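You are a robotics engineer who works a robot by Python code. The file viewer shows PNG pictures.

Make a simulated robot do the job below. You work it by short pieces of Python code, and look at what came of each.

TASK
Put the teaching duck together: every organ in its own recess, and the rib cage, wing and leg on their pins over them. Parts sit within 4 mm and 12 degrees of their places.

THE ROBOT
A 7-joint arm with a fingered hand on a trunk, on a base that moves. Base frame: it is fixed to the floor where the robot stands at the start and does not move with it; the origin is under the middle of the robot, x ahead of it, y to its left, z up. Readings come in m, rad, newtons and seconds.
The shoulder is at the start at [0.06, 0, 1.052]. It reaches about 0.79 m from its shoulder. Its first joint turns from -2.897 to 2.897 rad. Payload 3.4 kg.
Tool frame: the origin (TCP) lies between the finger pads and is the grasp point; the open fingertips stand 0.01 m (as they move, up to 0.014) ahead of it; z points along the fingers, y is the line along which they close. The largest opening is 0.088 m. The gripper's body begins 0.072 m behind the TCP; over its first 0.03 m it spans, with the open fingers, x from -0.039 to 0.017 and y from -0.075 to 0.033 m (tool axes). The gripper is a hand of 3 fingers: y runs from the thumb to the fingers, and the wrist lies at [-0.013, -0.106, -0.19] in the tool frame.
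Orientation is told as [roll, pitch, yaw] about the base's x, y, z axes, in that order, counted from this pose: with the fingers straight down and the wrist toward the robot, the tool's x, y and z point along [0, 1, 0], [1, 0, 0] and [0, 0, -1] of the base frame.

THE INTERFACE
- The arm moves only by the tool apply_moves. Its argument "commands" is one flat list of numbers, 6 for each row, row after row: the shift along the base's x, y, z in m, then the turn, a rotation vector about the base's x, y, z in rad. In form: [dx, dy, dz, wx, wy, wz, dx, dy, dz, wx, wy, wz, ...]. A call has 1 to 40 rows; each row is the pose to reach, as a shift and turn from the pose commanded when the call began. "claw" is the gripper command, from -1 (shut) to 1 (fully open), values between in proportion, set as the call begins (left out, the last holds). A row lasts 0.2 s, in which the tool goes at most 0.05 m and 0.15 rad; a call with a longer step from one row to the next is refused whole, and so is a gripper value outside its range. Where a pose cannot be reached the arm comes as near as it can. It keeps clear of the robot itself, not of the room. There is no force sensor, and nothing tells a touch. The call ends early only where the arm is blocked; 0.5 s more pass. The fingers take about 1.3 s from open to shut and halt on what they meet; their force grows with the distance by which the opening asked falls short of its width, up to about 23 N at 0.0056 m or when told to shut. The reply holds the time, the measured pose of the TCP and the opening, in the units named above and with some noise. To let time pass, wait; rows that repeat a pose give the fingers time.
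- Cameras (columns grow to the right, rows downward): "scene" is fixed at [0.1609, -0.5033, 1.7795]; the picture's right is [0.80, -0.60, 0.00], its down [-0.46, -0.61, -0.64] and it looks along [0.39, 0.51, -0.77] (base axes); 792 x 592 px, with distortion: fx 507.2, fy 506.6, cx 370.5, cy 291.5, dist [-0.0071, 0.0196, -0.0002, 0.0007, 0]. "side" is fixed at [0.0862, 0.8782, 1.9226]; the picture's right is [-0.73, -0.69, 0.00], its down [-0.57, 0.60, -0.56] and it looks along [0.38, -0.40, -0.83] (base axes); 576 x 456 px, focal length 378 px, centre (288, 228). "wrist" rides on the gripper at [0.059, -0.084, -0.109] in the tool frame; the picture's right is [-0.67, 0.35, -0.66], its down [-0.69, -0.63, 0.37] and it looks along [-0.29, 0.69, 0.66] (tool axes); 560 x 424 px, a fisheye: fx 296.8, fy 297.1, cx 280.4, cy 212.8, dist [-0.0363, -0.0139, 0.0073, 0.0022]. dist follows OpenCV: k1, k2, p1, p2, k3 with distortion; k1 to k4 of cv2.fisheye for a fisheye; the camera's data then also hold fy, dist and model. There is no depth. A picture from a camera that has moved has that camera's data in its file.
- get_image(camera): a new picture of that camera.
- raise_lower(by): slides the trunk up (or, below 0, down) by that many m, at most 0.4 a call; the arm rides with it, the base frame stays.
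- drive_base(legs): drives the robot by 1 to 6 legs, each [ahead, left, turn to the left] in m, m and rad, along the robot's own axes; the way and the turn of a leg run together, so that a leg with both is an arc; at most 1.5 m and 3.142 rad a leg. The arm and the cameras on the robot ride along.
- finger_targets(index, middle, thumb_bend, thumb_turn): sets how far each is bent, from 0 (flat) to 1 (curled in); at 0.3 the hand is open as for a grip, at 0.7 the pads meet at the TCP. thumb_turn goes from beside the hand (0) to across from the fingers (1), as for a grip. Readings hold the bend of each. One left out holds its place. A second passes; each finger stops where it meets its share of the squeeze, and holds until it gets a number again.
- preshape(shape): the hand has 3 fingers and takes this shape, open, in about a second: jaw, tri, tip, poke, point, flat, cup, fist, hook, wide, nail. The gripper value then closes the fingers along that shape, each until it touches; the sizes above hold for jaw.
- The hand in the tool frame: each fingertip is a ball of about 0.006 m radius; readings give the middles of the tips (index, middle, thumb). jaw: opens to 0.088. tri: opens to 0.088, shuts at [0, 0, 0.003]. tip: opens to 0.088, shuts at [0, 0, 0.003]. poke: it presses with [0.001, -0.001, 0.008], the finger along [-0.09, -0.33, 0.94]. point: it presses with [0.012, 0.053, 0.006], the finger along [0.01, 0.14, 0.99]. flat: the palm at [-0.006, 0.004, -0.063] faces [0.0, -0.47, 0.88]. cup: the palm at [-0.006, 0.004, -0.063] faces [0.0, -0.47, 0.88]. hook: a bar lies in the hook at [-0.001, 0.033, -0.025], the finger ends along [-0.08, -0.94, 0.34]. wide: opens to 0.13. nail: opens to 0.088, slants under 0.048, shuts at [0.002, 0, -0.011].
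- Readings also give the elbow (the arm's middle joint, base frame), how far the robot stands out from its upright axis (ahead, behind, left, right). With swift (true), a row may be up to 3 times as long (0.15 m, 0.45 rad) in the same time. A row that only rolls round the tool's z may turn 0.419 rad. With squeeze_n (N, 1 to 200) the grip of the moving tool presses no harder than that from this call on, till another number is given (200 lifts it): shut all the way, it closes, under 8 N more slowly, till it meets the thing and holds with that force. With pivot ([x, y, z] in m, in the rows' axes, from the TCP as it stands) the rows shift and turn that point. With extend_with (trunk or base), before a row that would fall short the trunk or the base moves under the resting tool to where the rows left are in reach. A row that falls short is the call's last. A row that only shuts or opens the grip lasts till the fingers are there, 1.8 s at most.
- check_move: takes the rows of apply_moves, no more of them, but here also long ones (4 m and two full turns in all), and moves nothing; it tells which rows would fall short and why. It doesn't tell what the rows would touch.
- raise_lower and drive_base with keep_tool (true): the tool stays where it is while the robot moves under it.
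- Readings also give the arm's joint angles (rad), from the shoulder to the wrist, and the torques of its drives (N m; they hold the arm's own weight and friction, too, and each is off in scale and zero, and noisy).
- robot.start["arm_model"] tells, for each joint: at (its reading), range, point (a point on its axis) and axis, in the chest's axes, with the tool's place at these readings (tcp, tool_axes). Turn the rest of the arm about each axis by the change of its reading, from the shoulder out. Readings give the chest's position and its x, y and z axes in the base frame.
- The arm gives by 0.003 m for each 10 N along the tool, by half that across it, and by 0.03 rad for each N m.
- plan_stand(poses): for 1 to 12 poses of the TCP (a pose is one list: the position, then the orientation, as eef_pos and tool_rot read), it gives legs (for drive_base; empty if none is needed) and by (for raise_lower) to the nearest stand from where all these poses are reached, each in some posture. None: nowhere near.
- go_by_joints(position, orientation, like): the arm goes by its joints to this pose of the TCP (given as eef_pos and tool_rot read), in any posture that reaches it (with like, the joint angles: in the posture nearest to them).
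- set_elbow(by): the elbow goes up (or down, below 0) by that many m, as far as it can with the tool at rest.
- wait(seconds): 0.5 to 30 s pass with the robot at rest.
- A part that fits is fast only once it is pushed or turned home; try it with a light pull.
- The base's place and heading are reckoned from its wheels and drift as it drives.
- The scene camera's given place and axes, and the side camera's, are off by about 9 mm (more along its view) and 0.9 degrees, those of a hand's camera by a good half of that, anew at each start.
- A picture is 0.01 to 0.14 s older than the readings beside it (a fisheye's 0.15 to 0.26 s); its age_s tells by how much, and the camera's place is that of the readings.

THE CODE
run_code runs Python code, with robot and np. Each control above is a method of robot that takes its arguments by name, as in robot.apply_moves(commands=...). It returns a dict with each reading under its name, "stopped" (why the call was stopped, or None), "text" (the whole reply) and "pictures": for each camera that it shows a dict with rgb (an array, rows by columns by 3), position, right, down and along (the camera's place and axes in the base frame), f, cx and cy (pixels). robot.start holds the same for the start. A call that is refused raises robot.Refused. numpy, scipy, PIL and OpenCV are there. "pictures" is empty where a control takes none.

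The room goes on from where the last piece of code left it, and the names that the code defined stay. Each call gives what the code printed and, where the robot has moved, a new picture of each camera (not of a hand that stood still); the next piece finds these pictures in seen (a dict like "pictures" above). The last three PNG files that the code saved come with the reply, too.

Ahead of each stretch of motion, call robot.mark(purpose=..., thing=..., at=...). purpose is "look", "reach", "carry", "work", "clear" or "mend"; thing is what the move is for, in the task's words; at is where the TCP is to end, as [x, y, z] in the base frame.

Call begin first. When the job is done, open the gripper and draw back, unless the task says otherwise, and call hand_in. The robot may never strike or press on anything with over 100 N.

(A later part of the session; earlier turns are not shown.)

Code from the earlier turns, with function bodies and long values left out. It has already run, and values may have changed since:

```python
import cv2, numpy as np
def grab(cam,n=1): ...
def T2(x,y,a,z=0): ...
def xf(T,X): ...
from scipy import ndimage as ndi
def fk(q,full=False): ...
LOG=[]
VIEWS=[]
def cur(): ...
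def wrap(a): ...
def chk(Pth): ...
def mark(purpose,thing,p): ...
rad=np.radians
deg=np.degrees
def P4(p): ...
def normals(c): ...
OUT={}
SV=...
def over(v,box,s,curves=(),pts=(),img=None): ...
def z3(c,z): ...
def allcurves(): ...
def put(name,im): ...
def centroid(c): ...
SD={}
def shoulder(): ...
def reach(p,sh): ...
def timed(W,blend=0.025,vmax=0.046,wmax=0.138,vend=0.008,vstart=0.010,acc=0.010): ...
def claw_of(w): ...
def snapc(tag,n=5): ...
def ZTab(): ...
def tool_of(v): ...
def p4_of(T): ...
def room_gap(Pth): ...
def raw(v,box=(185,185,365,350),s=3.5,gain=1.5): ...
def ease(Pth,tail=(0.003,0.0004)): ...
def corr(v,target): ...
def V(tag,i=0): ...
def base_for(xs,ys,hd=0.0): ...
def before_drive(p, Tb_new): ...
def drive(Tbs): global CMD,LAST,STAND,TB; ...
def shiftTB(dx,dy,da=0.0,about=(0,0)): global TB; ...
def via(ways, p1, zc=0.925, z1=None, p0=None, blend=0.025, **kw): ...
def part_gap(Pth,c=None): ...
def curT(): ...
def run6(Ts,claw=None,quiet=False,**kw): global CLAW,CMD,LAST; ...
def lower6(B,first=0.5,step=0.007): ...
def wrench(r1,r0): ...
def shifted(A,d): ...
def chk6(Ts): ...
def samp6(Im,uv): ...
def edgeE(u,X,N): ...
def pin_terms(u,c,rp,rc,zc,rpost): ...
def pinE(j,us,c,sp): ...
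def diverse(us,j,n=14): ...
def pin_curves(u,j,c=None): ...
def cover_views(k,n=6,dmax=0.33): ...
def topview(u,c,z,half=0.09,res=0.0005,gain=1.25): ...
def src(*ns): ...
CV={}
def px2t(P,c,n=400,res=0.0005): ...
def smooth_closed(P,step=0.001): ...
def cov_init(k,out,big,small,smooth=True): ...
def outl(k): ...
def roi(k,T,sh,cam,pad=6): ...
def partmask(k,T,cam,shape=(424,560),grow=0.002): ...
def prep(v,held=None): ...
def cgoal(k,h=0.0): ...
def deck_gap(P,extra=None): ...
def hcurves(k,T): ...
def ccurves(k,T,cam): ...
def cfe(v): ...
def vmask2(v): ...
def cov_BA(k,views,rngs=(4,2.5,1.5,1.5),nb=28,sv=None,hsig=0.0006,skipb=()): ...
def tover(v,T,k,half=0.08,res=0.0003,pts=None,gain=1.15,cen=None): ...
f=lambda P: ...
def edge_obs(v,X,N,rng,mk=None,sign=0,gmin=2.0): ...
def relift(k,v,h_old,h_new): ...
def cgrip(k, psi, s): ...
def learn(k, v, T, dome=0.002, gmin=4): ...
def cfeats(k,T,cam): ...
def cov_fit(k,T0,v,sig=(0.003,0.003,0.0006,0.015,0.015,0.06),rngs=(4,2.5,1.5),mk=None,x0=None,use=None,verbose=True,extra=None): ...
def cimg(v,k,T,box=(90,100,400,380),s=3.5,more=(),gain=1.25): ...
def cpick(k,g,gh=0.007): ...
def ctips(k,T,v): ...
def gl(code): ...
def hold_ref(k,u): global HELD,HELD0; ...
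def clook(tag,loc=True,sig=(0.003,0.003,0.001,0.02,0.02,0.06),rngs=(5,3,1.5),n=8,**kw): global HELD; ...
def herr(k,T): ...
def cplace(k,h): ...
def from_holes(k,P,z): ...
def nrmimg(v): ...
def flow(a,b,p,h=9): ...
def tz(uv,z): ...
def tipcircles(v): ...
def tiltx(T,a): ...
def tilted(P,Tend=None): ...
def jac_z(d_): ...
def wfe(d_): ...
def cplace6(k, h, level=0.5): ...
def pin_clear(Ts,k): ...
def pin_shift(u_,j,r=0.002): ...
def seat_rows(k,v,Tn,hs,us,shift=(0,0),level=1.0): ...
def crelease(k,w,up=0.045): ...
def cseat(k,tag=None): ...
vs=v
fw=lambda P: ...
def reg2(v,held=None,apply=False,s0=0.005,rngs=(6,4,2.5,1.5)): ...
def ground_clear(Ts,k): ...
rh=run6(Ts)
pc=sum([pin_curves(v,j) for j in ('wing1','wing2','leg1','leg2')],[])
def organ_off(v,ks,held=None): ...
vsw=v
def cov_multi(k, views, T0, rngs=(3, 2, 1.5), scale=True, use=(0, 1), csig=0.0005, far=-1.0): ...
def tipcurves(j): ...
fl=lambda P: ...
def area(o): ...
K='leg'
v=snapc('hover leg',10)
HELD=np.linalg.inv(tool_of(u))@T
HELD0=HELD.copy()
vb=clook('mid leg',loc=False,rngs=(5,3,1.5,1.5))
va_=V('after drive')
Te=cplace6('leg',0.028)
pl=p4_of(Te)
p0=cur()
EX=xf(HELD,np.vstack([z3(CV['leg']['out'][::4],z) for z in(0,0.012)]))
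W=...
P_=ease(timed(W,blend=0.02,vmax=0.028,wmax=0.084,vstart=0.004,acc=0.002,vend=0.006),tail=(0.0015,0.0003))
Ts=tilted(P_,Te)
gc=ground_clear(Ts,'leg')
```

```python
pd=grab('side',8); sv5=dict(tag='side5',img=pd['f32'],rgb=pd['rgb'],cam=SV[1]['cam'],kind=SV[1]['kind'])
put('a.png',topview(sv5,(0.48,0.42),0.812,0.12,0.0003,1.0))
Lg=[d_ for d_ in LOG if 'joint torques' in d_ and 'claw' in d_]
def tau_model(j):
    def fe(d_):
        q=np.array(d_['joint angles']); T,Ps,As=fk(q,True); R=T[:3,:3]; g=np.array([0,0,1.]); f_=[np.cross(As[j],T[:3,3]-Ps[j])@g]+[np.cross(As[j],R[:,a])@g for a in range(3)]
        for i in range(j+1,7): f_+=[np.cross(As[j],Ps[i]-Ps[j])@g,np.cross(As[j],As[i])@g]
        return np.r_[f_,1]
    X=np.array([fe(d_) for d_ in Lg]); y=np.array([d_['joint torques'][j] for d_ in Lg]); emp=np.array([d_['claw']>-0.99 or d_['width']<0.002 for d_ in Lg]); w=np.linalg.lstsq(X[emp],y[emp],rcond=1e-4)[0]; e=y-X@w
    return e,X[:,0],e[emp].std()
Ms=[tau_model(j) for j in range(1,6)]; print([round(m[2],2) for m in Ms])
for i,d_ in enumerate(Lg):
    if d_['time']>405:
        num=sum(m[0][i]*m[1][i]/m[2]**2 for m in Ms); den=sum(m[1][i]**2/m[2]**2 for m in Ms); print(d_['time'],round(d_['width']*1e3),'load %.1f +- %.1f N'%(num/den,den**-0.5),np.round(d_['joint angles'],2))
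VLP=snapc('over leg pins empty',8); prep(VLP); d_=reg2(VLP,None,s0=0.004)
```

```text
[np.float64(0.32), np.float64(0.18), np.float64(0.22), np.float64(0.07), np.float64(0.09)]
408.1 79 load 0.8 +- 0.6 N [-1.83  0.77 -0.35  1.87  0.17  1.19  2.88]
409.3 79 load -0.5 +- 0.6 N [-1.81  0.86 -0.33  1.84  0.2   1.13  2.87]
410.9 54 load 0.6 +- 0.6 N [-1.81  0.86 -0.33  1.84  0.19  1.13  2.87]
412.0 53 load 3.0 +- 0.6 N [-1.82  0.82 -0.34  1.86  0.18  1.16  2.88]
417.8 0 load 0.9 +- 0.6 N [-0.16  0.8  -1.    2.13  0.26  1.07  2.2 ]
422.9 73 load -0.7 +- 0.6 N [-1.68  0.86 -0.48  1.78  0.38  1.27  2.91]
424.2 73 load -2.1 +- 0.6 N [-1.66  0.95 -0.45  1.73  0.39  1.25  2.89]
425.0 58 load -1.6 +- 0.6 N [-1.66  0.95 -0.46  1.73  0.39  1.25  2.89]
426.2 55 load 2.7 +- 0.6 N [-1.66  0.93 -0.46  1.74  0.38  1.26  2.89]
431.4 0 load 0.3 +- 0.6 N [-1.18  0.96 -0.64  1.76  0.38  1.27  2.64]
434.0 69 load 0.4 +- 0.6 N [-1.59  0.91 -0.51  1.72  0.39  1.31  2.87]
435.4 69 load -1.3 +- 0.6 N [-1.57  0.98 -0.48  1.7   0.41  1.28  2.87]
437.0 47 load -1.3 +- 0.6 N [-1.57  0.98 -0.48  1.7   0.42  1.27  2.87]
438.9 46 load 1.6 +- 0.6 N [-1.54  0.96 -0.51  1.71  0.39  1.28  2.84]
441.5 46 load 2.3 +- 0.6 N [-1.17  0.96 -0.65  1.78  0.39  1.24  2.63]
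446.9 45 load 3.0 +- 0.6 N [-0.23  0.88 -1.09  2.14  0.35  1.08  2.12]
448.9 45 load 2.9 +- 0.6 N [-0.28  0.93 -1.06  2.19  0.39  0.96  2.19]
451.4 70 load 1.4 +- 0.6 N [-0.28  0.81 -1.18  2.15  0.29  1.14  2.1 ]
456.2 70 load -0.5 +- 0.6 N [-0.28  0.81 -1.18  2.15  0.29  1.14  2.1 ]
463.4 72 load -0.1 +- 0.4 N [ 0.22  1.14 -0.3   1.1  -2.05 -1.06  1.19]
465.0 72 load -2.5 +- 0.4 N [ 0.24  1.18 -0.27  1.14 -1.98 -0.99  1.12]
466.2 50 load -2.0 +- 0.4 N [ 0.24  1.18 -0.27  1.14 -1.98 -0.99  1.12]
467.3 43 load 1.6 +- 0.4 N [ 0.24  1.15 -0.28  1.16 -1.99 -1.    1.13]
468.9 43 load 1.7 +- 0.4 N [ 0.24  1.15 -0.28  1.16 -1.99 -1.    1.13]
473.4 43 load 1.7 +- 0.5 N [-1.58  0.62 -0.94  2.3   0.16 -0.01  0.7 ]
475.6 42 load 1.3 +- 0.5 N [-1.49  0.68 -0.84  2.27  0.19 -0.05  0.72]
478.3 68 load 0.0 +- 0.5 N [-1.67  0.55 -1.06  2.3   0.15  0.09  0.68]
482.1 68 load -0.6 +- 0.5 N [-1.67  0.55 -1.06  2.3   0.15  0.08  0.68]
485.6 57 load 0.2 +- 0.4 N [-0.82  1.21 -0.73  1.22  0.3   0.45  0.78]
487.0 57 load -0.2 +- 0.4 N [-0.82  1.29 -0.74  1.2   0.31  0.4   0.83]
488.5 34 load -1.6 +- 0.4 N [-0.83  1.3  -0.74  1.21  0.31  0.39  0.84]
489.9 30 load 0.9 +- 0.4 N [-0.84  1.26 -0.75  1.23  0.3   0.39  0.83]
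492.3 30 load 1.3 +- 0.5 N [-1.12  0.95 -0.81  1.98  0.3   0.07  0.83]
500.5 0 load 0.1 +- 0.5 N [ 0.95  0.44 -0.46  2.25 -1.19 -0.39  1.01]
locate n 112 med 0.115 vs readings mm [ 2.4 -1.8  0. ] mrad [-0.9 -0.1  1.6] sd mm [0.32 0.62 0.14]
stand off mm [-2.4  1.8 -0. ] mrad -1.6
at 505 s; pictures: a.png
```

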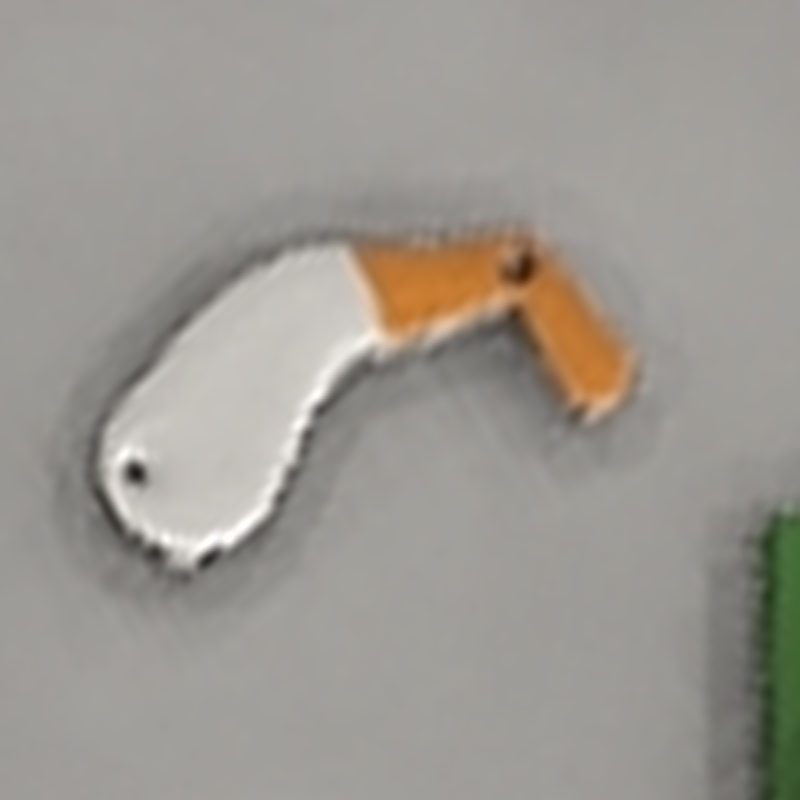

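```python
shiftTB(d_[0],d_[1],d_[3],about=cur()[:2]); VLP['cam_']=VLP['cam']
from scipy.optimize import minimize
def mu_req(P,N,com,W,F):
    # P,N: contacts and inward normals (tool frame, z down); y forces fixed by the squeeze, the rest free
    A=np.zeros((6,9))
    for i in range(3):
        A[:3,3*i:3*i+3]=np.eye(3); r_=P[i]-com; A[3:,3*i:3*i+3]=np.array([[0,-r_[2],r_[1]],[r_[2],0,-r_[0]],[-r_[1],r_[0],0]])
    E=np.zeros((2,9)); E[0,1]=E[1,4]=1; A=np.vstack([A,E]); b=np.r_[0,0,-W,0,0,0,-F/2,-F/2]
    f0=np.linalg.lstsq(A,b,rcond=None)[0]; nv=np.linalg.svd(A)[2][-1]; t=np.linspace(-1,1,401)*F*0.6; f=(f0[None]+t[:,None]*nv).reshape(-1,3,3); fn=(f*N).sum(-1); ft=np.linalg.norm(f-fn[...,None]*N,axis=-1)
    m=ft/np.maximum(fn,1e-6); i=m.max(1).argmin(); return m[i]
def grip_mu(k,Hm,tips,W,F,sh0=0.0):
    X=xf(np.linalg.inv(Hm),tips); e=1.5e-3; g=np.stack([SD[k](X[:,:2]+d)-SD[k](X[:,:2]-d) for d in np.eye(2)*e],-1); g/=np.linalg.norm(g,axis=1,keepdims=True)
    N=-z3(g,0)@Hm[:3,:3].T; P=tips+N*0.0045; c_=centroid(CV[k]['out']) if k in CV else np.zeros(2); com=xf(Hm,np.array([[*c_,0.006 if k in CV else 0.012]]))[0]
    return mu_req(P,N,com,W,F),deg(np.arcsin(-N[:,0]))
SQ=dict(gizzard=12,liver=12,lung=12,gut=10,tongue=7,brain=7,cloaca=6,duodenum=7,caecum=6)
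for w_ in VIEWS:
    t_=w_['tag'].split()
    if t_[0] in('over','lift','wait','mid','hover','grip') and len(t_)>1 and 'Tn' in w_ and 'tips' in w_ and w_['claw']==-1 and t_[1] in SD and np.abs(w_['tips'][:,1]).min()>0.006 and (t_[0]!='grip' or t_[1]=='tongue'):
        k_=t_[1]; W_={'rib':2.0,'wing':1.6,'leg':1.2}.get(k_) or area(OUT[k_])*22*1.2e-5; F_=SQ.get(k_,8) if k_ not in CV else (8 if w_['i']<138 else 5 if w_['i']<145 else 23)
        m_,an=grip_mu(k_,np.linalg.inv(tool_of(w_))@w_['Tn'],w_['tips'],W_,F_); print(w_['i'],w_['tag'].ljust(20),'W %.1f F %d'%(W_,F_),'mu',m_.round(2),an.round(0))
```

```text
11 over provent         W 0.5 F 8 mu [0.22 0.22 0.1 ] [9. 0. 1.]
16 over kidney          W 0.5 F 8 mu [0.48 0.24 0.48] [-12.  11. -16.]
18 over kidney          W 0.5 F 8 mu [0.22 0.25 0.25] [-17.   6.  -8.]
19 over kidney          W 0.5 F 8 mu [0.26 0.26 0.27] [-17.   8.  -8.]
24 over trachea         W 0.7 F 8 mu [0.2  0.2  0.15] [ 0. -4.  2.]
29 over gizzard         W 0.7 F 12 mu [0.14 0.14 0.05] [ 8. -1.  1.]
34 over egg             W 0.6 F 8 mu [0.08 0.06 0.04] [ 16. -20.  -0.]
39 over ovary           W 0.4 F 8 mu [0.15 0.14 0.04] [-0.  6.  3.]
44 over oviduct         W 0.4 F 8 mu [0.24 0.11 0.24] [  3. -24.  17.]
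50 over gullet high     W 0.7 F 8 mu [0.19 0.18 0.07] [ -5. -15.   2.]
51 over gullet          W 0.7 F 8 mu [0.19 0.19 0.07] [ -4. -15.   2.]
54 over gullet          W 0.7 F 8 mu [0.2  0.07 0.2 ] [ -4. -15.   2.]
55 hover gullet again   W 0.7 F 8 mu [0.2  0.07 0.2 ] [ -4. -15.   2.]
56 over gullet          W 0.7 F 8 mu [0.2  0.07 0.2 ] [ -4. -15.   1.]
59 over gullet          W 0.7 F 8 mu [0.18 0.18 0.12] [ -2. -12.  -0.]
60 over gullet          W 0.7 F 8 mu [0.23 0.22 0.15] [ -5. -14.   2.]
61 over gullet          W 0.7 F 8 mu [0.23 0.22 0.14] [ -5. -14.   3.]
67 over lung            W 0.8 F 12 mu [0.08 0.2  0.03] [-1. -2.  1.]
74 over spleen high     W 0.1 F 8 mu [0.09 0.06 0.09] [ 28. -28.   9.]
75 over spleen          W 0.1 F 8 mu [0.1  0.11 0.11] [ 26. -29.   8.]
80 over gall            W 0.2 F 8 mu [0.22 0.15 0.22] [  3. -22.  12.]
84 grip tongue          W 0.4 F 7 mu [0.31 0.24 0.07] [12. -9.  6.]
91 grip tongue          W 0.4 F 7 mu [0.25 0.15 0.04] [ 14. -16.   4.]
93 over tongue          W 0.4 F 7 mu [0.26 0.11 0.05] [ 14. -20.   3.]
98 over liver           W 1.1 F 12 mu [0.27 0.26 0.09] [ -3. -19.   4.]
105 over brain high      W 0.4 F 7 mu [0.38 0.38 0.12] [ 49. -11.  -4.]
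106 over brain           W 0.4 F 7 mu [0.37 0.38 0.12] [ 49. -11.  -4.]
111 over caecum          W 0.5 F 6 mu [0.26 0.12 0.27] [-7.  7. -4.]
117 over gut             W 0.9 F 10 mu [0.06 0.06 0.05] [-3. -6.  4.]
123 over duodenum        W 0.6 F 7 mu [0.24 0.24 0.02] [3. 9. 6.]
124 over duodenum        W 0.6 F 7 mu [0.24 0.24 0.04] [3. 9. 6.]
130 over cloaca          W 0.4 F 6 mu [0.06 0.47 0.48] [ 39. -14. -22.]
131 over cloaca          W 0.4 F 6 mu [0.11 0.46 0.46] [ 38. -13. -21.]
137 lift rib             W 2.0 F 8 mu [0.18 0.18 0.1 ] [ 3. -5. -1.]
142 lift rib 2           W 2.0 F 5 mu [0.18 0.23 0.21] [ 3. -4. -1.]
143 wait rib 2           W 2.0 F 5 mu [0.18 0.24 0.2 ] [ 3. -5. -1.]
149 mid rib 3            W 2.0 F 23 mu [0.08 0.1  0.05] [ 4. -3. -1.]
150 hover rib pins 2     W 2.0 F 23 mu [0.08 0.12 0.04] [ 5. -3. -0.]
156 lift wing            W 1.6 F 23 mu [0.13 0.12 0.13] [-1. -2. -5.]
158 hover wing pins      W 1.6 F 23 mu [0.16 0.1  0.16] [ 0. -1. -6.]
165 lift leg             W 1.2 F 23 mu [0.21 0.21 0.04] [ -6. -17.  -1.]
166 mid leg              W 1.2 F 23 mu [0.27 0.26 0.04] [ -8. -20.   1.]
at 505 s; pictures: none, as the robot has not moved
```

```python
pw=grab('wrist',6); pd2=grab('side',6)
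D=np.abs(ndi.gaussian_filter(pw['f32']-VLP['img'],(1,1,0))).max(-1); D2=np.abs(ndi.gaussian_filter(pd2['f32']-sv5['img'],(1,1,0))).max(-1); print(D.max(),D2.max(),pw['r']['text'][:300])
put('a.png',np.hstack([np.repeat(np.clip(D*12,0,255).astype(np.uint8)[...,None],3,2),pw['rgb']]))
Tw=cov_multi('wing',[vsw,VLP],vsw['Tn']); Tr=cov_multi('rib',[vs,vsw,VLP],CV['rib']['T'])
```

```text
114.86243 3.3498578 taken
wing holes-pins mm [[-0.5, -0.5], [0.7, 0.2]] over collar [0.5 0.1] tilt [ 0.2 -0.2] scale 1.009 sd z 1.39 views [[-0.0, -0.4, 0.1], [0.0, 0.4, -0.2]] n [337, 475]
rib holes-pins mm [[-0.6, -0.0], [0.1, -0.3]] over collar [-0.1 -0.2] tilt [0.1 0.2] scale 1.003 sd z 0.72 views [[-0.0, -0.7, -0.1], [-0.1, 0.0, 0.1], [0.1, 0.7, 0.0]] n [280, 213, 101]
at 507 s; pictures: a.png
```

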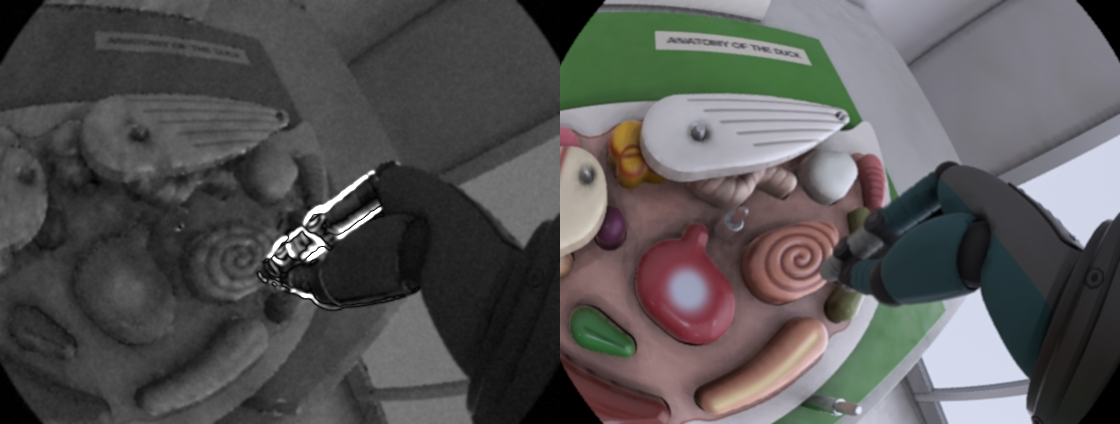

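```python
CV['wing']['T']=Tw; CV['rib']['T']=Tr
o_=CV['leg']['out']; osm=ndi.gaussian_filter1d(o_,2.0,axis=0,mode='wrap'); Nsm=normals(osm); comL=centroid(o_)
def leg_mu(psi,s,F=14,W=1.3,dcom=0.0):
    ey=np.array([np.cos(psi),np.sin(psi)]); ex=np.array([-ey[1],ey[0]]); B=osm+Nsm*0.0045; bx=B@ex; by=B@ey; P=[];N=[]
    for x0,sg in((0.005,1),(-0.009,1),(0,-1)):
        d=bx-(s+x0); i=np.where((d*np.roll(d,-1)<=0)&(sg*(Nsm@ey)>0))[0]
        if not len(i): return 9,None,None
        i=i[np.argmin(np.abs(by[i]))]; j=(i+1)%len(B); t=d[i]/(d[i]-d[j]); n=Nsm[i]*(1-t)+Nsm[j]*t; n/=np.linalg.norm(n); n3=-np.array([n@ex,n@ey,0]); P.append(np.array([x0,by[i]+t*(by[j]-by[i]),0])+n3*0.0045); N.append(n3)
    P=np.array(P); N=np.array(N); return mu_req(P,N,np.array([comL@ex-s+dcom,comL@ey,0]),W,F).max(),deg(np.arcsin(-N[:,0])),P[:2,1].mean()-P[2,1]
for F_ in(14,23):
    R_=[]
    for psi in list(np.arange(-60,-5,2.))+list(np.arange(120,175,2.)):
        for s in np.arange(-0.014,0.0141,0.001):
            m0,an,w_=leg_mu(rad(psi),s,F_)
            if m0<0.25: R_.append((max(leg_mu(rad(psi+a),s+b,F_,dcom=c_)[0] for a,b,c_ in((1.5,0.001,0.002),(-1.5,-0.001,-0.002),(1.5,-0.001,0.002),(-1.5,0.001,-0.002),(1.5,0.001,-0.002),(-1.5,-0.001,0.002))),m0,psi,s,an,w_))
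    R_.sort(key=lambda t:t[0])
    for t in R_[:5]+[t for t in R_ if t[2]>90][:2]: print('F',F_,'worst %.2f nominal %.2f psi %d s %.0f'%(t[0],t[1],t[2],t[3]*1e3),t[4].round(0),'w %.0f'%(t[5]*1e3))
Hm=HELD0; Hi=np.linalg.inv(Hm); print('last grip psi',deg(np.arctan2(Hi[1,1],Hi[0,1])),'s',1e3*Hi[:2,3]@Hi[:2,0],leg_mu(np.arctan2(Hi[1,1],Hi[0,1]),Hi[:2,3]@Hi[:2,0],23))
```

```text
F 14 worst 0.20 nominal 0.16 psi 160 s -2 [-5. 11. 11.] w 43
F 14 worst 0.20 nominal 0.15 psi 142 s 10 [-16.  19.  11.] w 39
F 14 worst 0.20 nominal 0.16 psi 152 s 4 [-9. 15. 11.] w 41
F 14 worst 0.20 nominal 0.17 psi -22 s 2 [ -7. -16.  -4.] w 41
F 14 worst 0.20 nominal 0.17 psi 162 s -3 [-6.  9. 11.] w 43
F 14 worst 0.20 nominal 0.16 psi 160 s -2 [-5. 11. 11.] w 43
F 14 worst 0.20 nominal 0.15 psi 142 s 10 [-16.  19.  11.] w 39
F 23 worst 0.18 nominal 0.14 psi 160 s -3 [-4. 12. 10.] w 43
F 23 worst 0.18 nominal 0.14 psi 162 s -6 [-2.  9. 10.] w 44
F 23 worst 0.18 nominal 0.15 psi 162 s -5 [-4.  9. 10.] w 44
F 23 worst 0.19 nominal 0.15 psi 164 s -9 [-1.  6. 11.] w 45
F 23 worst 0.19 nominal 0.15 psi 158 s -1 [-5. 13. 11.] w 43
F 23 worst 0.18 nominal 0.14 psi 160 s -3 [-4. 12. 10.] w 43
F 23 worst 0.18 nominal 0.14 psi 162 s -6 [-2.  9. 10.] w 44
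last grip psi -23.141535674062144 s 0.1616348464513641 (np.float64(0.18212274268301867), array([ -7.1336, -17.1932,  -2.685 ]), np.float64(0.04083907370092195))
at 507 s; pictures: none, as the robot has not moved
```

```python
Hn=px2t([(517,266),(135,471)],(0.48,0.42),800,0.0003); Tn=from_holes('leg',Hn,ZTab()); Tn[:2,3]+=[0.0012,-0.0003]; CV['leg']['T']=Tn; K='leg'
GR=cgrip('leg',rad(160),-0.002); print(GR); pk=cpick('leg',GR); pk[2]=0.845; pk[3]=wrap(pk[3]); s_=shoulder(); Tb=base_for(0.087,s_[1]); pb=before_drive(pk,Tb); print(pk,deg(pk[3]),pb,s_,reach(pk,np.array([0.087,s_[1],1.109])))
P_=ease(via([(0.27,0.0,-73),(0.36,0.17,-93),(0.41,0.33,-111)],pb,zc=0.91,z1=0.875)); Ts=tilted(P_,tiltx(P4(pb),rad(-1.4)))
print(len(P_),room_gap(P_),deck_gap(P_),[round(reach(p,s_)[0],2) for p in P_[::3]],P_[:,2].round(3)); print(chk6(Ts)[:100])
```

```text
{'psi': np.float64(2.792526803190927), 's': -0.002, 'xy': array([ 0.0155, -0.0035]), 'w': np.float64(0.04296999724513016), 'dy': np.float64(-0.0009885758864802887), 'ang': array([-4.5091, 12.0093, 11.0074]), 'y': array([ 0.027 ,  0.028 , -0.0275])}
[ 0.4969  0.4594  0.845  -2.1685] -124.24423544817769 [ 0.4371  0.4588  0.845  -2.1725] [0.0258 0.2896 1.1095] (np.float64(0.5348643445040971), np.float64(-2.691788404200325), np.float64(0.5233174190065717))
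20 (np.float64(0.11191353552000606), np.float64(0.1233851432162141)) 0.128 [np.float64(0.31), np.float64(0.28), np.float64(0.29), np.float64(0.34), np.float64(0.43), np.float64(0.52), np.float64(0.54)] [0.903 0.91  0.909 0.907 0.905 0.902 0.899 0.895 0.892 0.888 0.885 0.882 0.879 0.877 0.876 0.874 0.858 0.848 0.845 0.845]
every row is in reach
fingertips at the last pose, as now bent (base frame): [[0.677, 0.794, 0.842],
at 507 s; pictures: scene, wrist, side
```

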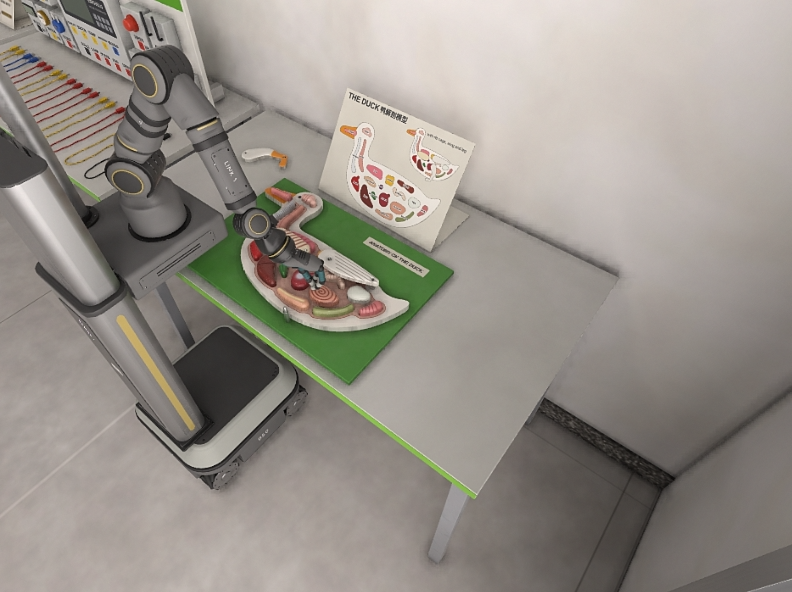

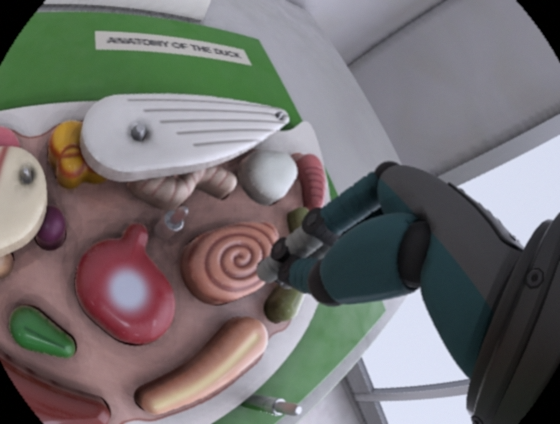

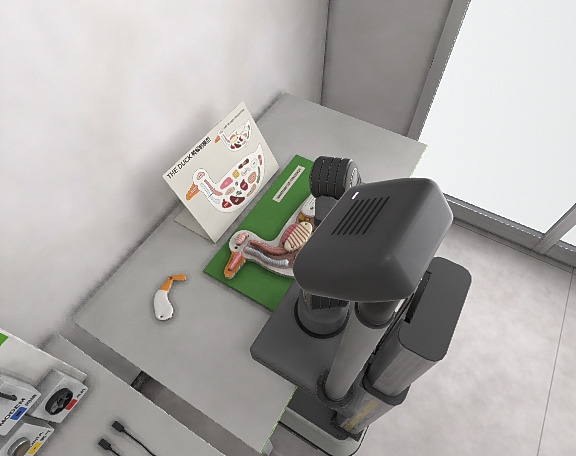

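```python
mark('mend','leg',pk); r=run6(Ts,claw=claw_of(0.058)); print(r['fingertips'],r['joint angles'])
rH=drive([Tb]); print(cur())
v=snapc('hover leg 2',10); prep(v); l1=v; best=None
for dx in(-0.004,0,0.004):
    for dy in(-0.004,0,0.004):
        T=cov_fit('leg',CV['leg']['T'],v,sig=(0.005,0.005,0.001,0.004,0.004,0.03),rngs=(6,4,2.5,1.5),x0=np.array([dx,dy,0,0,0,0.]),verbose=False); n_=len(v['cp'])
        if best is None or n_>best[0]: best=(n_,T)
T=cov_fit('leg',best[1],v,sig=(0.005,0.005,0.002,0.004,0.004,0.02),rngs=(2.5,1.5)); print((T[:3,3]-CV['leg']['T'][:3,3])*1e3,deg(np.arctan2(T[1,0],T[0,0])),*ctips('leg',T,v))
put('a.png',cimg(v,'leg',T,box=(110,90,400,400),s=3.2))
```

```text
t 511.9 rows 20 stop None err mm [-0.1  0.9  0.4] rot [-0.003  0.003 -0.001] w 0.0566 chest z 1.109
[[0.0049, 0.0354, 0.0043], [-0.009, 0.0358, 0.0032], [0.0001, -0.0348, 0.0023]] [-0.93, 1.403, -0.925, 0.932, 0.548, 1.676, 2.405]
legs [[0.06, -0.001, 0.004]] stop None t 513.1 ride-along vs reading mm [ 0.3  0.7 -0.4] [0.599, 0.28, 0.321, 0.278]
shoulder [0.0876 0.2898 1.1092]
[ 0.4978  0.4598  0.845  -2.1691]
cov_fit leg d mm [-0.06  0.03 -0.07] deg [-0.12  0.11  0.07] {0: (359, 0.17), 1: (144, 0.4), 2: (16, 0.57)} sd [0.09 0.09 0.13 0.11 0.12 0.11]
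[ 2.6644 -0.1476  0.0466] 75.79971535522948 [9.7 8.6 5.8] [40.4 41.5 41.5]
at 513 s; pictures: scene, wrist, side, a.png
```

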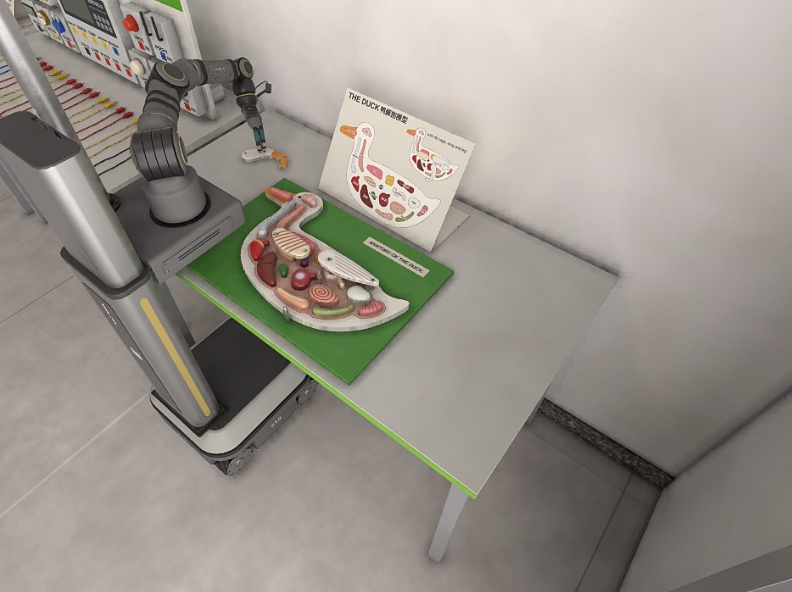

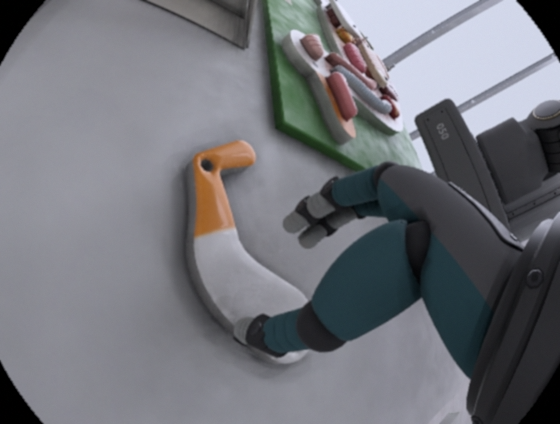

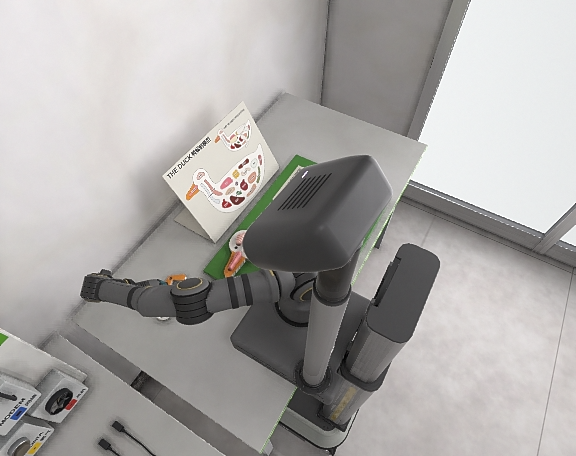

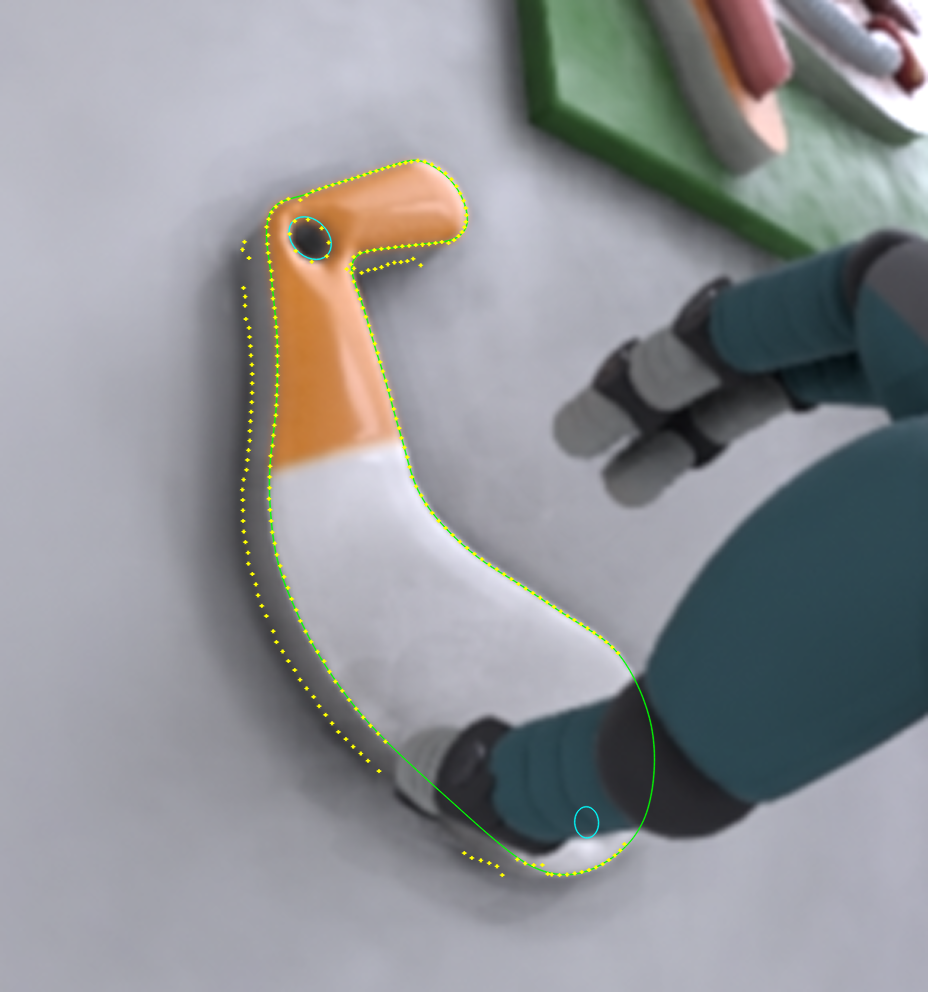

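```python
E_=np.linalg.inv(tool_of(l1))@l1['Tn']; d_=reg2(l1,None,apply=True); T=tool_of(l1)@E_; l1['Tn']=T; CV['leg']['T']=T2(T[0,3],T[1,3],np.arctan2(T[1,0],T[0,0]),ZTab()); print(T[:3,3],cur(),shoulder())
GR=cgrip('leg',rad(160),-0.002); pk=cpick('leg',GR,0.0062); HELD=np.linalg.inv(P4(pk))@CV['leg']['T']; HELD0=HELD.copy(); pl=cplace('leg',0.028); print(pk,pl)
def leg_route(p0,pl):
    W=np.array([p0,[0.462,0.425,0.848,rad(-130)],[0.425,0.365,0.876,rad(-141)],[0.385,0.21,0.892,rad(-170)],[0.295,0.035,0.899,rad(-203)],[0.21,-0.05,0.899,rad(-223)],[pl[0]+0.008,pl[1]+0.005,0.896,pl[3]],pl]); W[:,3]=np.unwrap(W[:,3]); return W
W=leg_route(pk+[0,0,0.012,0],pl); P_=timed(W,blend=0.02,vmax=0.03,wmax=0.09); Ts=[P4(p) for p in P_]; EX=xf(HELD,np.vstack([z3(CV['leg']['out'][::4],z) for z in(0,0.012)]))
print(len(P_),room_gap(P_),part_gap(P_,CV['leg']['out'][::4]),deck_gap(P_,EX),'pins',pin_clear(Ts,'leg'),ground_clear(Ts,'leg'),[round(reach(p,shoulder())[0],2) for p in P_[::3]])
print(chk(np.vstack([pk,P_,pl-[0,0,0.026,0]]))[:200])
```

```text
locate n 25 med 0.133 vs readings mm [-1.7  1.3  0. ] mrad [0.1 0.  0.1] sd mm [1.85 1.84 0.83]
stand off mm [ 1.7 -1.3 -0. ] mrad -0.1
now [-0.  0. -0.  0.]
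[0.4912 0.4472 0.8008] [ 0.4961  0.4611  0.845  -2.169 ] [0.0859 0.291  1.1092]
[0.4979 0.4605 0.81   4.1156] [ 0.1409 -0.0941  0.8895  2.1438]
26 (np.float64(0.049454355384002294), np.float64(0.0708674256673483)) (0.098, 0.179) 0.103 pins 10.0 [18. 29. 27. 38. 48. 16. 19. 21. 24. 27. 29. 31. 32. 18. 19. 20. 21. 22. 22. 22. 22. 22. 21. 20. 32. 27.] [np.float64(0.53), np.float64(0.47), np.float64(0.42), np.float64(0.41), np.float64(0.4), np.float64(0.41), np.float64(0.43), np.float64(0.45), np.float64(0.48)]
every row is in reach
fingertips at the last pose, as now bent (base frame): [[0.47, 0.212, 0.86], [0.48, 0.222, 0.861], [0.522, 0.166, 0.86]]
at 513 s; pictures: scene, wrist, side
```

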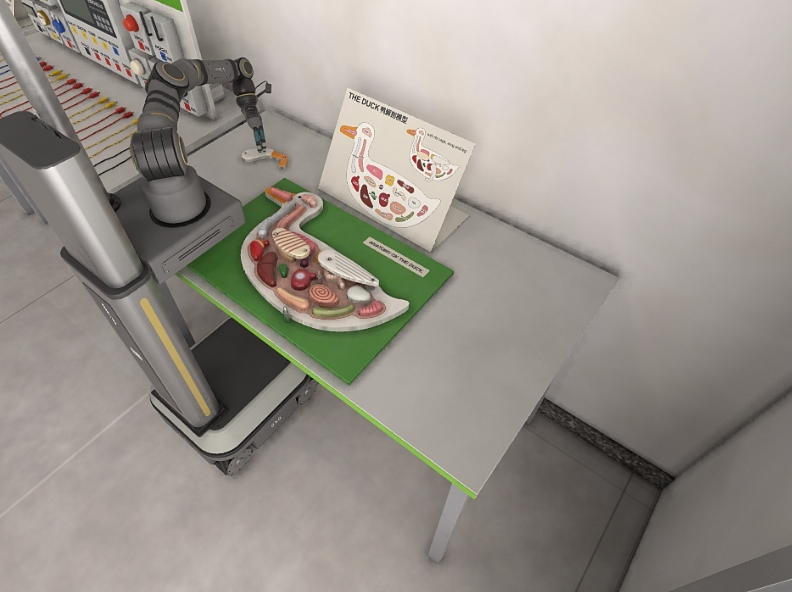

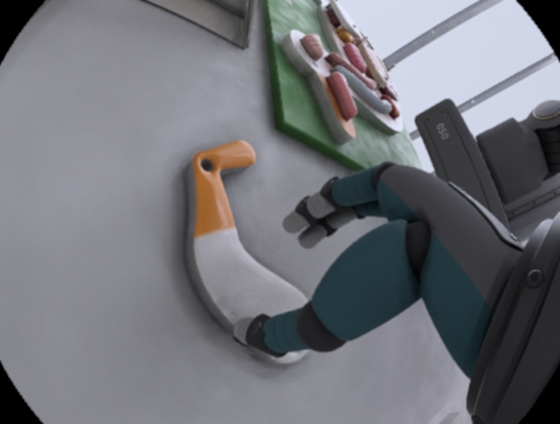

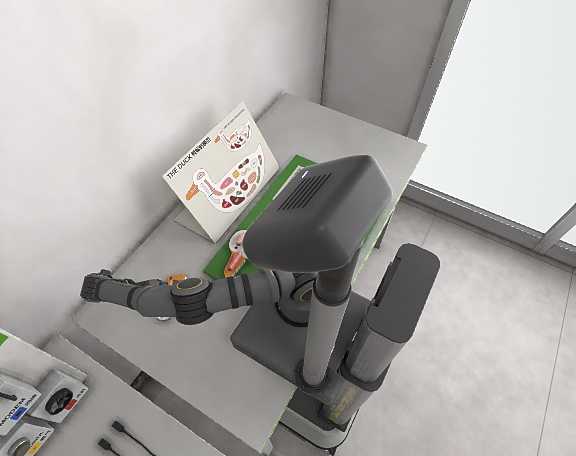

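```python
tg=corr(l1,pk); tg[2]=0.8103; B=tiltx(P4(tg),rad(-1.6)); Ts=lower6(B); mark('mend','leg',tg); r1=run6(Ts); print(wrench(r1,rH)[0],r1['fingertips'])
u=snapc('open leg 2',6); prep(u,('leg',CV['leg']['T']))
T=cov_fit('leg',CV['leg']['T'],u,sig=(0.003,0.003,0.002,0.006,0.006,0.02),rngs=(5,3,1.5)); gp_=ctips('leg',T,u); Hi=np.linalg.inv(T)@tool_of(u); print('tips',*gp_,'psi',deg(np.arctan2(Hi[1,1],Hi[0,1])),'s',1e3*Hi[:2,3]@Hi[:2,0]); uo=u
assert gp_[1].mean()<7.3
r2=run6([curT()]*5,claw=claw_of(0.0358)); print(r2['fingertips'],r2['bend'],wrench(r2,r1)[0])
u=snapc('grip leg 2',8); prep(u,('leg',CV['leg']['T']))
T=cov_fit('leg',uo['Tn'],u,sig=(0.003,0.003,0.001,0.01,0.01,0.06),rngs=(7,4,2.5,1.5)); gp_=ctips('leg',T,u); Hi=np.linalg.inv(T)@tool_of(u); ps_=np.arctan2(Hi[1,1],Hi[0,1]); print('tips',*gp_,'psi',deg(ps_),'s',1e3*Hi[:2,3]@Hi[:2,0],leg_mu(ps_,Hi[:2,3]@Hi[:2,0],16)); ug=u
put('a.png',np.hstack([raw(w_,box=(180,110,390,380),s=2.8,gain=1.3) for w_ in(uo,ug)]))
```

```text
t 514.6 rows 6 stop None err mm [0.9 0.8 0.2] rot [ 0.005 -0.003 -0.002] w 0.0566 chest z 1.1089
[ 0.2 -0.6  1.3] [[0.0049, 0.0354, 0.0043], [-0.009, 0.0358, 0.0032], [0.0001, -0.0348, 0.0023]]
cov_fit leg d mm [-0.08  1.4   0.73] deg [-0.21  0.37 -0.23] {0: (335, 0.24), 1: (106, 0.38), 2: (16, 0.7), 3: (4, 0.63)} sd [0.09 0.09 0.09 0.09 0.11 0.11]
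tips [9.6 9.3 6. ] [5.4 6.5 6.4] psi 160.0965895454049 s -1.0597260011318366
t 516.6 rows 5 stop None err mm [0.8 0.6 0.6] rot [ 0.005 -0.003 -0.002] w 0.0376 chest z 1.1089
[[0.0056, 0.0231, 0.0043], [-0.0084, 0.0252, 0.0033], [-0.0004, -0.028, 0.0029]] [0.54, 0.53, 0.51, 1.0] [-0.9  0.1  1.7]
cov_fit leg d mm [0.97 0.41 0.08] deg [-0.19 -0.    0.95] {0: (310, 0.24), 1: (116, 0.43), 2: (16, 0.65), 3: (5, 0.5)} sd [0.09 0.1  0.09 0.1  0.12 0.12]
tips [-1.4 -0.2 -1.8] [5.5 6.5 6.3] psi 159.14283338370558 s -1.6291233180075613 (np.float64(0.1544624125859753), array([-4.9489, 12.0563, 10.7942]), np.float64(0.042891036000309614))
at 517 s; pictures: scene, wrist, side, a.png
```

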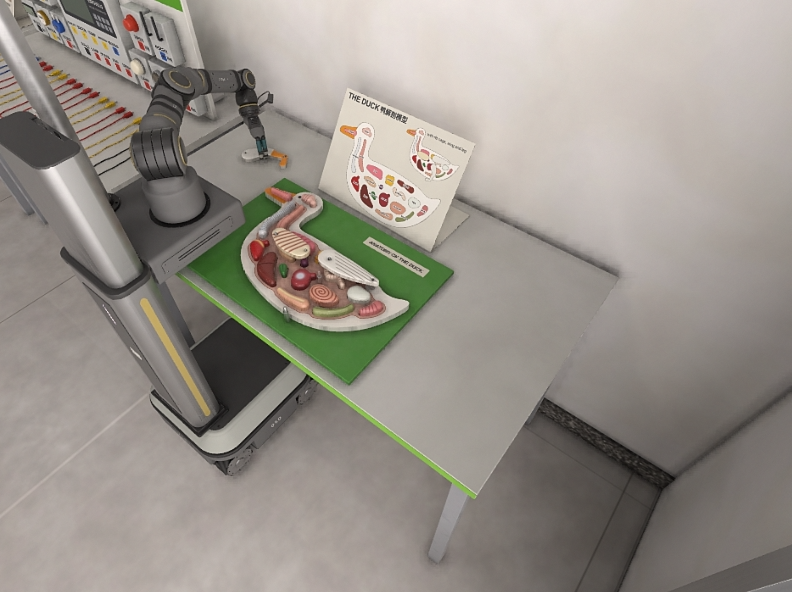

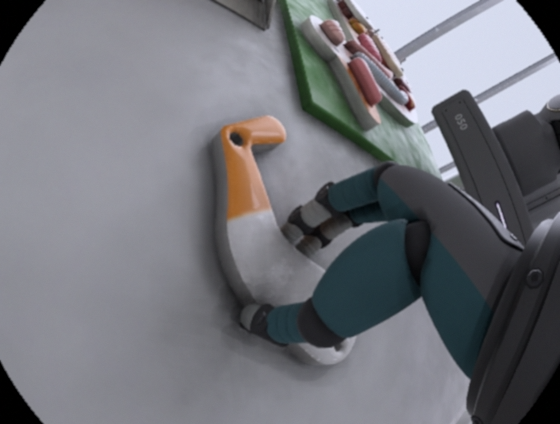

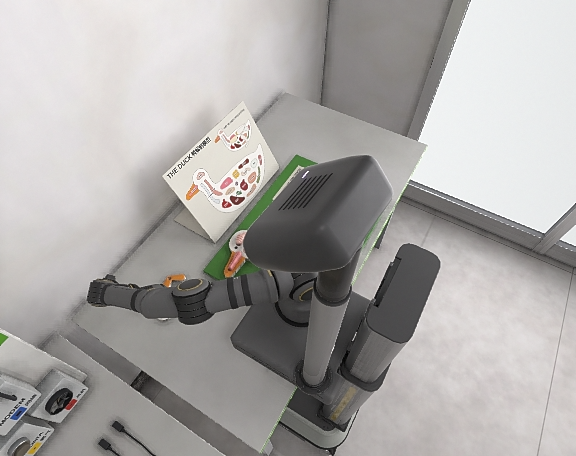

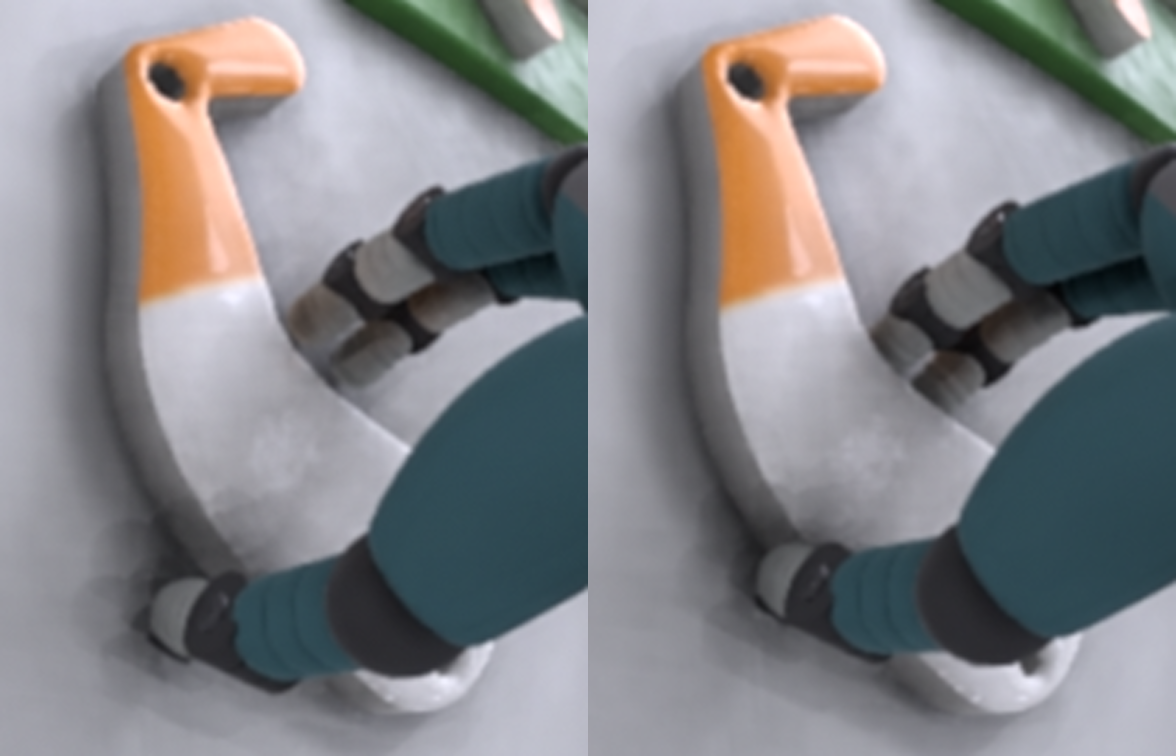

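```python
CV['leg']['T']=T; HELD=np.linalg.inv(tool_of(ug))@T; HELD0=HELD.copy(); A=curT(); mark('carry','leg',cplace('leg',0.028))
r=run6([shifted(A,[0,0,z]) for z in(0.002,0.0055,0.0086,0.009)]); print(r['fingertips'],r['bend'])
va=clook('lift leg 2',loc=False,rngs=(5,3,1.5,1.5))
put('a.png',np.hstack([raw(w_,box=(180,110,390,380),s=2.8,gain=1.3) for w_ in(ug,va)]))
# bend against tip place: free hand, and the grips so far
TL_=[(d_['claw'],d_['width'],np.array(d_['fingertips'])[:,1],np.array(d_['bend'][:3]),d_['time']) for d_ in LOG if 'bend' in d_ and 'claw' in d_]
fr=[t for t in TL_ if t[0]>-0.99 and t[4]<516 and 0.02<t[1]<0.075]; co=[np.polyfit([t[3][i] for t in fr],[abs(t[2][i]) for t in fr],1) for i in range(3)]
print('free: asked-width',np.mean([(t[0]+1)*0.044-t[1] for t in fr]).round(4),co)
for t in TL_:
    if t[4]>405 and t[1]>0.01 and (t[0]==-1 or t[4]>516): print(t[4],round(t[1]*1e3,1),'pushed back mm',np.array([(abs(t[2][i])-np.polyval(co[i],t[3][i]))*1e3 for i in range(3)]).round(1))
```

```text
t 517.8 rows 4 stop None err mm [ 0.7 -0.1 -0.8] rot [ 0.005 -0.003 -0.002] w 0.0373 chest z 1.1089
[[0.0046, 0.0229, 0.0029], [-0.0084, 0.0252, 0.0033], [0.0015, -0.0291, 0.0027]] [0.55, 0.54, 0.52, 1.0]
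cov_fit leg d mm [ 0.05  0.16 -0.18] deg [ 0.2   0.27 -0.45] {0: (313, 0.25), 1: (134, 0.19), 2: (16, 0.62), 3: (5, 0.64)} sd [0.08 0.1  0.08 0.1  0.12 0.12]
in hand since grip: mm [-0.1 -0.2  0.2] deg [ 0.  -0.3  0.4] tips [-1.4  0.  -0.6] [7.1 6.6 6.7]
free: asked-width 0.0003 [array([-0.112 ,  0.0837]), array([-0.1075,  0.082 ]), array([-0.104 ,  0.0812])]
410.9 53.7 pushed back mm [ 0.9 -0.5 -0.5]
412.0 52.6 pushed back mm [ 0.6  0.2 -0.5]
425.0 57.5 pushed back mm [-0.  -0.4  1.8]
426.2 54.6 pushed back mm [-0.3  0.1 -1.9]
437.0 46.6 pushed back mm [ 0.2 -0.4  5. ]
438.9 46.0 pushed back mm [0.2 0.9 5.1]
441.5 45.6 pushed back mm [0.2 0.9 4.6]
446.9 45.2 pushed back mm [1.3 0.9 4.6]
448.9 45.1 pushed back mm [ 0.2 -0.2  5.4]
466.2 49.8 pushed back mm [-0.2 -0.4  1.4]
467.3 43.1 pushed back mm [ 1.  -0.1  5. ]
468.9 43.0 pushed back mm [ 1.  -0.1  5. ]
473.4 42.7 pushed back mm [ 1.  -0.3  5. ]
475.6 42.3 pushed back mm [ 1.  -0.3  5.1]
488.5 34.0 pushed back mm [ 1.1 -0.8  4.1]
489.9 29.7 pushed back mm [ 0.3 -0.2  2.9]
492.3 30.0 pushed back mm [ 0.3 -0.2  2.9]
516.6 37.6 pushed back mm [-0.1  0.2 -0.1]
517.8 37.3 pushed back mm [0.8 1.2 2. ]
at 518 s; pictures: scene, wrist, side, a.png
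```

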